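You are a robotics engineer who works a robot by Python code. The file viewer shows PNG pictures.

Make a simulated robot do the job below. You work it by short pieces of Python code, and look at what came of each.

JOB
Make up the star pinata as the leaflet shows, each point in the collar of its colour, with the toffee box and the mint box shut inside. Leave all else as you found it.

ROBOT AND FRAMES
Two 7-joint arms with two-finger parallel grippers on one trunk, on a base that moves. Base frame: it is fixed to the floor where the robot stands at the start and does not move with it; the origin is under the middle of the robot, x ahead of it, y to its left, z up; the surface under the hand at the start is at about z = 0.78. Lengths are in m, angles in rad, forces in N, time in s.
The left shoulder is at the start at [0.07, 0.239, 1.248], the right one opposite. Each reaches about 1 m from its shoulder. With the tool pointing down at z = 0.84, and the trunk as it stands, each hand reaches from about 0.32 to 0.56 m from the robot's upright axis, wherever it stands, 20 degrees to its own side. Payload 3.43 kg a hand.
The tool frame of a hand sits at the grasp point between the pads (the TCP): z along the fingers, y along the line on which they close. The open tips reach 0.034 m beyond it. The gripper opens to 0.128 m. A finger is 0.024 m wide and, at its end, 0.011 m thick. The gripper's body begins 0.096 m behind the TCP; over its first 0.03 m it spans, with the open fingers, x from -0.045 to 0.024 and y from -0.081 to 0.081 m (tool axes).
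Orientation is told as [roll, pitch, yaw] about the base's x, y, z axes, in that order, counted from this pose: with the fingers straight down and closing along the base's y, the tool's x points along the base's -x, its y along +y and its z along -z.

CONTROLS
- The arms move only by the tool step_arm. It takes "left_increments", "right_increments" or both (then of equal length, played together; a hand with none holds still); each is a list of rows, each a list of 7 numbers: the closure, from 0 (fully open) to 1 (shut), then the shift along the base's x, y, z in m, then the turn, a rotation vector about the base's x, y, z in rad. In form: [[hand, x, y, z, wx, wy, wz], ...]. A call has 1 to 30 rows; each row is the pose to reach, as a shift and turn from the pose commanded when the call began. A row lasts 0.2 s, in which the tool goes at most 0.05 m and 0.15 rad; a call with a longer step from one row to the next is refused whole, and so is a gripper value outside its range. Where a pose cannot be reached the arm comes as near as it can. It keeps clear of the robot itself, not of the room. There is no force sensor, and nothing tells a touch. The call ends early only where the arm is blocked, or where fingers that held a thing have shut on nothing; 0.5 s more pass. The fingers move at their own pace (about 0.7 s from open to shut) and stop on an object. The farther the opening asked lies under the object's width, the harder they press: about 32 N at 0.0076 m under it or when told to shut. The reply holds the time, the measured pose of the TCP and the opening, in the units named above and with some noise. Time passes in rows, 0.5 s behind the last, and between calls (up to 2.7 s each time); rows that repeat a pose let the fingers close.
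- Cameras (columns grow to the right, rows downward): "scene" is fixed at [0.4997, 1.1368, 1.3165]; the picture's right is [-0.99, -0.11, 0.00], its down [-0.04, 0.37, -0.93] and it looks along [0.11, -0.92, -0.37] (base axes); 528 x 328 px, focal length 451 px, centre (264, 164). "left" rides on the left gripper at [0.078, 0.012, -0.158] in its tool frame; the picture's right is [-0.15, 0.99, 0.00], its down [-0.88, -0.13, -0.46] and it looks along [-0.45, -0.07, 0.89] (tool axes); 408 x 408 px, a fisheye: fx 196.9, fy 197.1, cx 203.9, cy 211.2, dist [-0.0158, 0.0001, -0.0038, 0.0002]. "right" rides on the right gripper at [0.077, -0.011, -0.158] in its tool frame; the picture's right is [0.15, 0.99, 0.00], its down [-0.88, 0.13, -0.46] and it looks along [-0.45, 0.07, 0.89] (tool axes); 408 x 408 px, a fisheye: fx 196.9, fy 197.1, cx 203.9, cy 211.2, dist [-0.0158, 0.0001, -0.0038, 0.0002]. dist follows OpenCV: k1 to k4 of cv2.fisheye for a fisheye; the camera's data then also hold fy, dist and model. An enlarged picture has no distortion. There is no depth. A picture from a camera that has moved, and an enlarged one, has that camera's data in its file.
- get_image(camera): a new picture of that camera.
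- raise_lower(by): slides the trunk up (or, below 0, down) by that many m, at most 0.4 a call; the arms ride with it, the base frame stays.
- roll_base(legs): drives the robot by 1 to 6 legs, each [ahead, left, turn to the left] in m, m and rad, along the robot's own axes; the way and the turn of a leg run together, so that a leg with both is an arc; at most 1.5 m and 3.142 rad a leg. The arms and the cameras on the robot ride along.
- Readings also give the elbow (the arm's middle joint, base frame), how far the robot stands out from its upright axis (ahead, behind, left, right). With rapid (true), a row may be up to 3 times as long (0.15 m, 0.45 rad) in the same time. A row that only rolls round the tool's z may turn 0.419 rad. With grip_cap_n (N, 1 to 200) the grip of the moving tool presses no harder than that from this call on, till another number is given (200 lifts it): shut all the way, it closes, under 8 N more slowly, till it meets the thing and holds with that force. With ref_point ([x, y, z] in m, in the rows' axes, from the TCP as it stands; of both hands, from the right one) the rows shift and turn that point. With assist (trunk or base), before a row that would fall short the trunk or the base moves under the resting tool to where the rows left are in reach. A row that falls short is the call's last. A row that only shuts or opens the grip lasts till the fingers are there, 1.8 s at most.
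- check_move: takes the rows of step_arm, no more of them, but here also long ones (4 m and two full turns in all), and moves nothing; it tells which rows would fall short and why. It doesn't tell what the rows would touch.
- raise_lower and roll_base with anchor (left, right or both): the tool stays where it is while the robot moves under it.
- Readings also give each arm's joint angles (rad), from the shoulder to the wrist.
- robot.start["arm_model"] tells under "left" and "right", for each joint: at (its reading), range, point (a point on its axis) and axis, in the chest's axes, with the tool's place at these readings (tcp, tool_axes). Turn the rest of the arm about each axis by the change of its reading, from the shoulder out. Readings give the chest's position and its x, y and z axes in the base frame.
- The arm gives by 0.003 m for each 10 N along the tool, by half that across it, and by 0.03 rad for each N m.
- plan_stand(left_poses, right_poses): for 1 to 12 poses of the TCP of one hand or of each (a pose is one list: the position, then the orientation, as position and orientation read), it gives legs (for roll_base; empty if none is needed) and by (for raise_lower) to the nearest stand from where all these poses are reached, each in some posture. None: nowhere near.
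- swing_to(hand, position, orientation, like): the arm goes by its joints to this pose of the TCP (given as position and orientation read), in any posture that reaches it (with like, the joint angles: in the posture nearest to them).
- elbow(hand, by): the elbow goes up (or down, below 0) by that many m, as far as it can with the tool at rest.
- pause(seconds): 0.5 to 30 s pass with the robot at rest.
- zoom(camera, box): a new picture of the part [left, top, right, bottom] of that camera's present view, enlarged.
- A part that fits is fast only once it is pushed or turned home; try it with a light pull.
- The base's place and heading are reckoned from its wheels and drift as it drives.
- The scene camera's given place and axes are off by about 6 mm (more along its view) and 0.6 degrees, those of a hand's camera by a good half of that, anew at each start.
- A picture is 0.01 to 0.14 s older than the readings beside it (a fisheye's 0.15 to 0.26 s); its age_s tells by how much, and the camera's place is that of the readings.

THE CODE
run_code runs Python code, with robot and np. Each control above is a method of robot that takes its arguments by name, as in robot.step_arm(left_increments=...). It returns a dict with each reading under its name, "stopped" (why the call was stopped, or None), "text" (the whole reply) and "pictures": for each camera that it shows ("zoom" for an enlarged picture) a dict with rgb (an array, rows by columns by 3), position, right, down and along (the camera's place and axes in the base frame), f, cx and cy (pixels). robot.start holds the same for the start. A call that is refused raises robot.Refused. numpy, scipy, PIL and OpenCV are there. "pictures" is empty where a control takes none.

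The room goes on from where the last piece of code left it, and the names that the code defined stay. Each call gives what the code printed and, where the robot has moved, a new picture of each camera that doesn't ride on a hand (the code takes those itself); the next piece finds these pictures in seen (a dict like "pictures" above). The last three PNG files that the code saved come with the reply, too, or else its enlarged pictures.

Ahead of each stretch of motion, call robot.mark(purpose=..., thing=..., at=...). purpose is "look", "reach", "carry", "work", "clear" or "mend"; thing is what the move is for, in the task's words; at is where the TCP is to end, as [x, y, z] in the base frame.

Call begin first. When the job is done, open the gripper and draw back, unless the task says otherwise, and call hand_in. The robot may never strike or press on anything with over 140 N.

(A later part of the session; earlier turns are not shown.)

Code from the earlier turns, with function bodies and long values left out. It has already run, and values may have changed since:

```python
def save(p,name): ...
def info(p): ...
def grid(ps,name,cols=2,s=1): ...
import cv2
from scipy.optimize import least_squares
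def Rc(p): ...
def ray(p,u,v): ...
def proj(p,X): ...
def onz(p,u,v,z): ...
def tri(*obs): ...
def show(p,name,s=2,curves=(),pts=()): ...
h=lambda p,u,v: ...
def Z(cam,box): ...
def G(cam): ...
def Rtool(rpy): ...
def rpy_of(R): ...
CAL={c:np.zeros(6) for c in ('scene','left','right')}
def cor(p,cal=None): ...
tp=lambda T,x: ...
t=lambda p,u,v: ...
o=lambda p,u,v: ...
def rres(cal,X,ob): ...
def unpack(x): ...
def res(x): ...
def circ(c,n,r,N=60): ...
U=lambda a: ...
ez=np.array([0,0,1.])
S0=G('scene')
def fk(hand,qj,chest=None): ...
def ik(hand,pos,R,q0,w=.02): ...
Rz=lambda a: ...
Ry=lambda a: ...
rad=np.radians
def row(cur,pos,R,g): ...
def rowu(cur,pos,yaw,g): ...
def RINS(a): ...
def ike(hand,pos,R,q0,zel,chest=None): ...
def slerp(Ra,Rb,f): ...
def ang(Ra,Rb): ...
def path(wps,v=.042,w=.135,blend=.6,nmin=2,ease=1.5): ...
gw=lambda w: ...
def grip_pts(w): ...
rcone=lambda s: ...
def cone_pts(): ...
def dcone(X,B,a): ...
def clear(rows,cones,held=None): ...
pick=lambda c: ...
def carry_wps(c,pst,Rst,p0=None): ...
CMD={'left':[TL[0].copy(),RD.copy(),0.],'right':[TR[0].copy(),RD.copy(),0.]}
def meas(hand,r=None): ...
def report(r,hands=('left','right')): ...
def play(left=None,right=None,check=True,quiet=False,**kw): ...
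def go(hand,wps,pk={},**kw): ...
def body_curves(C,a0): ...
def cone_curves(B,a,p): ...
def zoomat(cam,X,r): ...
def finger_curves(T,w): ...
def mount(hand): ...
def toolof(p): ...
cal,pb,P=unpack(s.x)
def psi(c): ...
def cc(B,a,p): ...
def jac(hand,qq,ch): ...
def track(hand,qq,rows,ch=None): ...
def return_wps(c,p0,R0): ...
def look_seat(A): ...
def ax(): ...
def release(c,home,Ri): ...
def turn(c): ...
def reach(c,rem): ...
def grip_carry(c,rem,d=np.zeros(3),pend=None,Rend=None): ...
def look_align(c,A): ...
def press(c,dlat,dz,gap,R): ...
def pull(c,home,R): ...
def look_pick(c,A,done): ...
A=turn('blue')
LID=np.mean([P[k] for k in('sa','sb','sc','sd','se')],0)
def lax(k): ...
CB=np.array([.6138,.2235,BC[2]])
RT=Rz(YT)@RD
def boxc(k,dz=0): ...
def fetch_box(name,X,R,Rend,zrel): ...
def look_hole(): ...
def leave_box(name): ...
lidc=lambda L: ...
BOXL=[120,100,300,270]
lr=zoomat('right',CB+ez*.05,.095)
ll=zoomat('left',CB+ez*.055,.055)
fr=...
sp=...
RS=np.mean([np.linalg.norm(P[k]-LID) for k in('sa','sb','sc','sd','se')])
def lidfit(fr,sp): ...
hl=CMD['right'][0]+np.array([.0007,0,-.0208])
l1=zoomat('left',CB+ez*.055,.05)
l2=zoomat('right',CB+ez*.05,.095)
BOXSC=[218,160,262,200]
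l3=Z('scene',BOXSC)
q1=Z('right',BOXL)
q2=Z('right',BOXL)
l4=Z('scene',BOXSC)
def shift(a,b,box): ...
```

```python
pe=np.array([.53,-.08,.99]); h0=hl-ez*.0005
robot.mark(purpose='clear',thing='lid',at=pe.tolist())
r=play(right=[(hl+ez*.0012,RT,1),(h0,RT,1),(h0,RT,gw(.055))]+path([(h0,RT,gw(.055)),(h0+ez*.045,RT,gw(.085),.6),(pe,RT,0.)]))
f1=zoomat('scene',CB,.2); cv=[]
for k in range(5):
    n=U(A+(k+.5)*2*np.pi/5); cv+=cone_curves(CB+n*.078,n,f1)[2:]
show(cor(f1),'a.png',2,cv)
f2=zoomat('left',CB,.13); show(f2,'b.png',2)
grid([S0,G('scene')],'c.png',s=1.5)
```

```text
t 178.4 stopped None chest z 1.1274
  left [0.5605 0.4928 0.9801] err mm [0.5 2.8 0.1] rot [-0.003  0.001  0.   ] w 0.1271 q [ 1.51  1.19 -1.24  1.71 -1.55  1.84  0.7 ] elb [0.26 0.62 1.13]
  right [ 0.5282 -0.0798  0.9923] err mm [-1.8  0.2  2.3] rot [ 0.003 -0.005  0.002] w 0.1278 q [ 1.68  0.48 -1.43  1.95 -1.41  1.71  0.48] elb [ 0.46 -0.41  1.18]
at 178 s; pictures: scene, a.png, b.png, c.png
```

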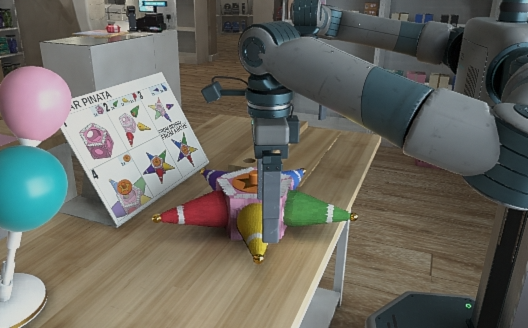

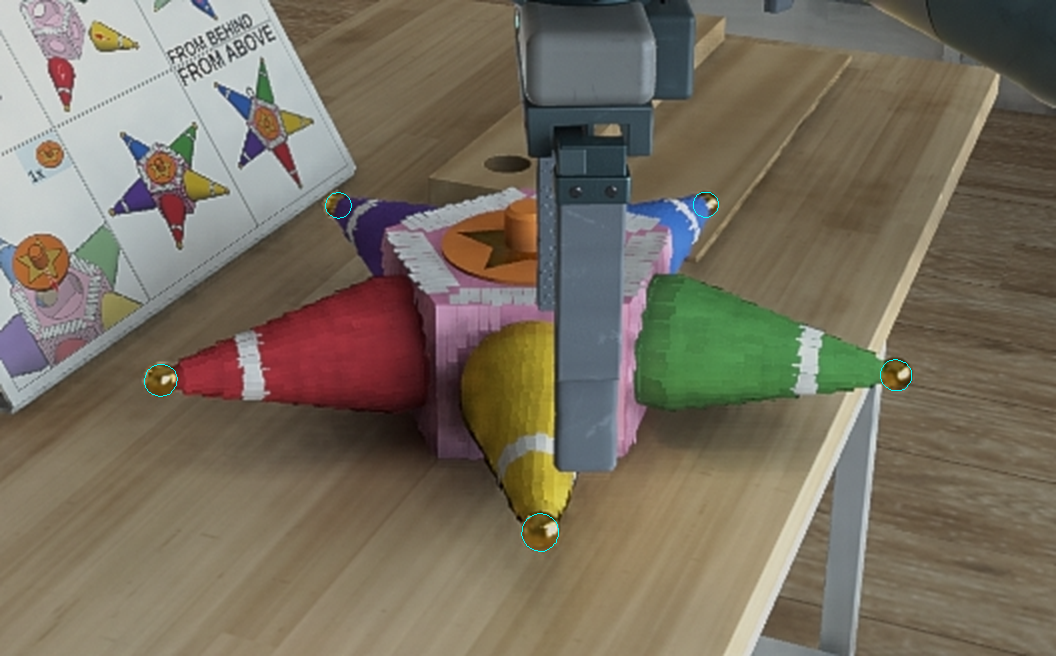

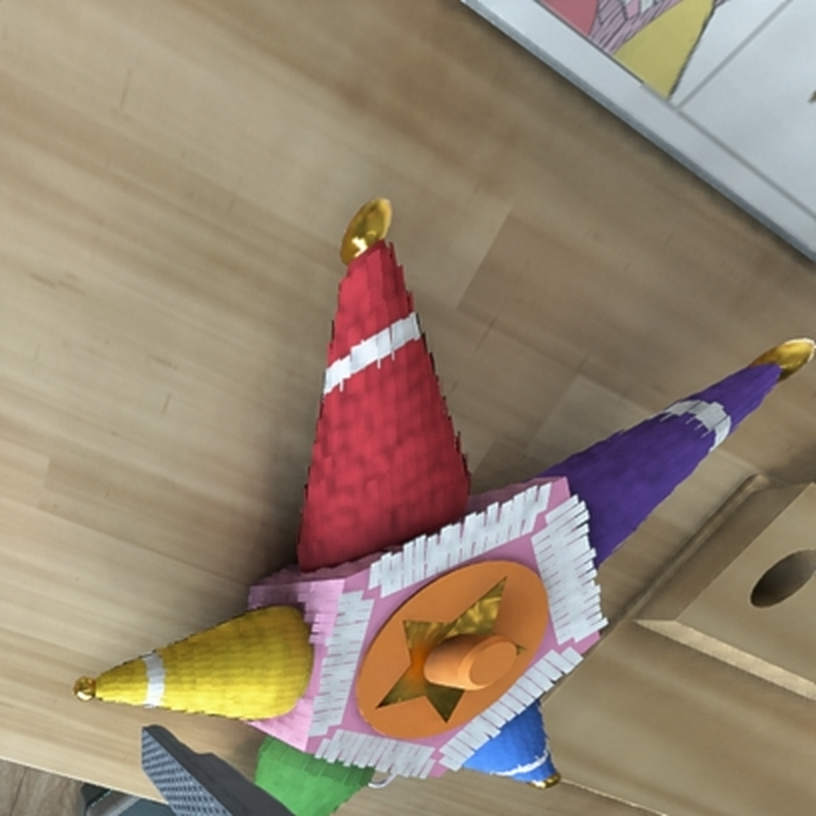

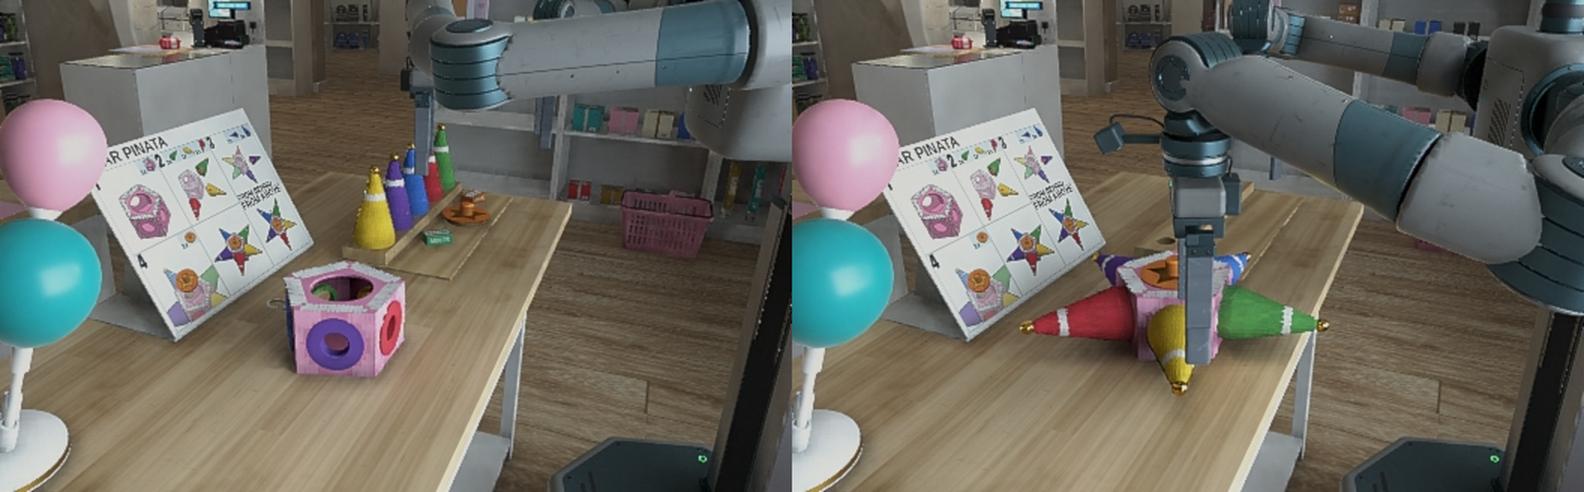

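Request:
hand_in()

```text
Handed in.
```

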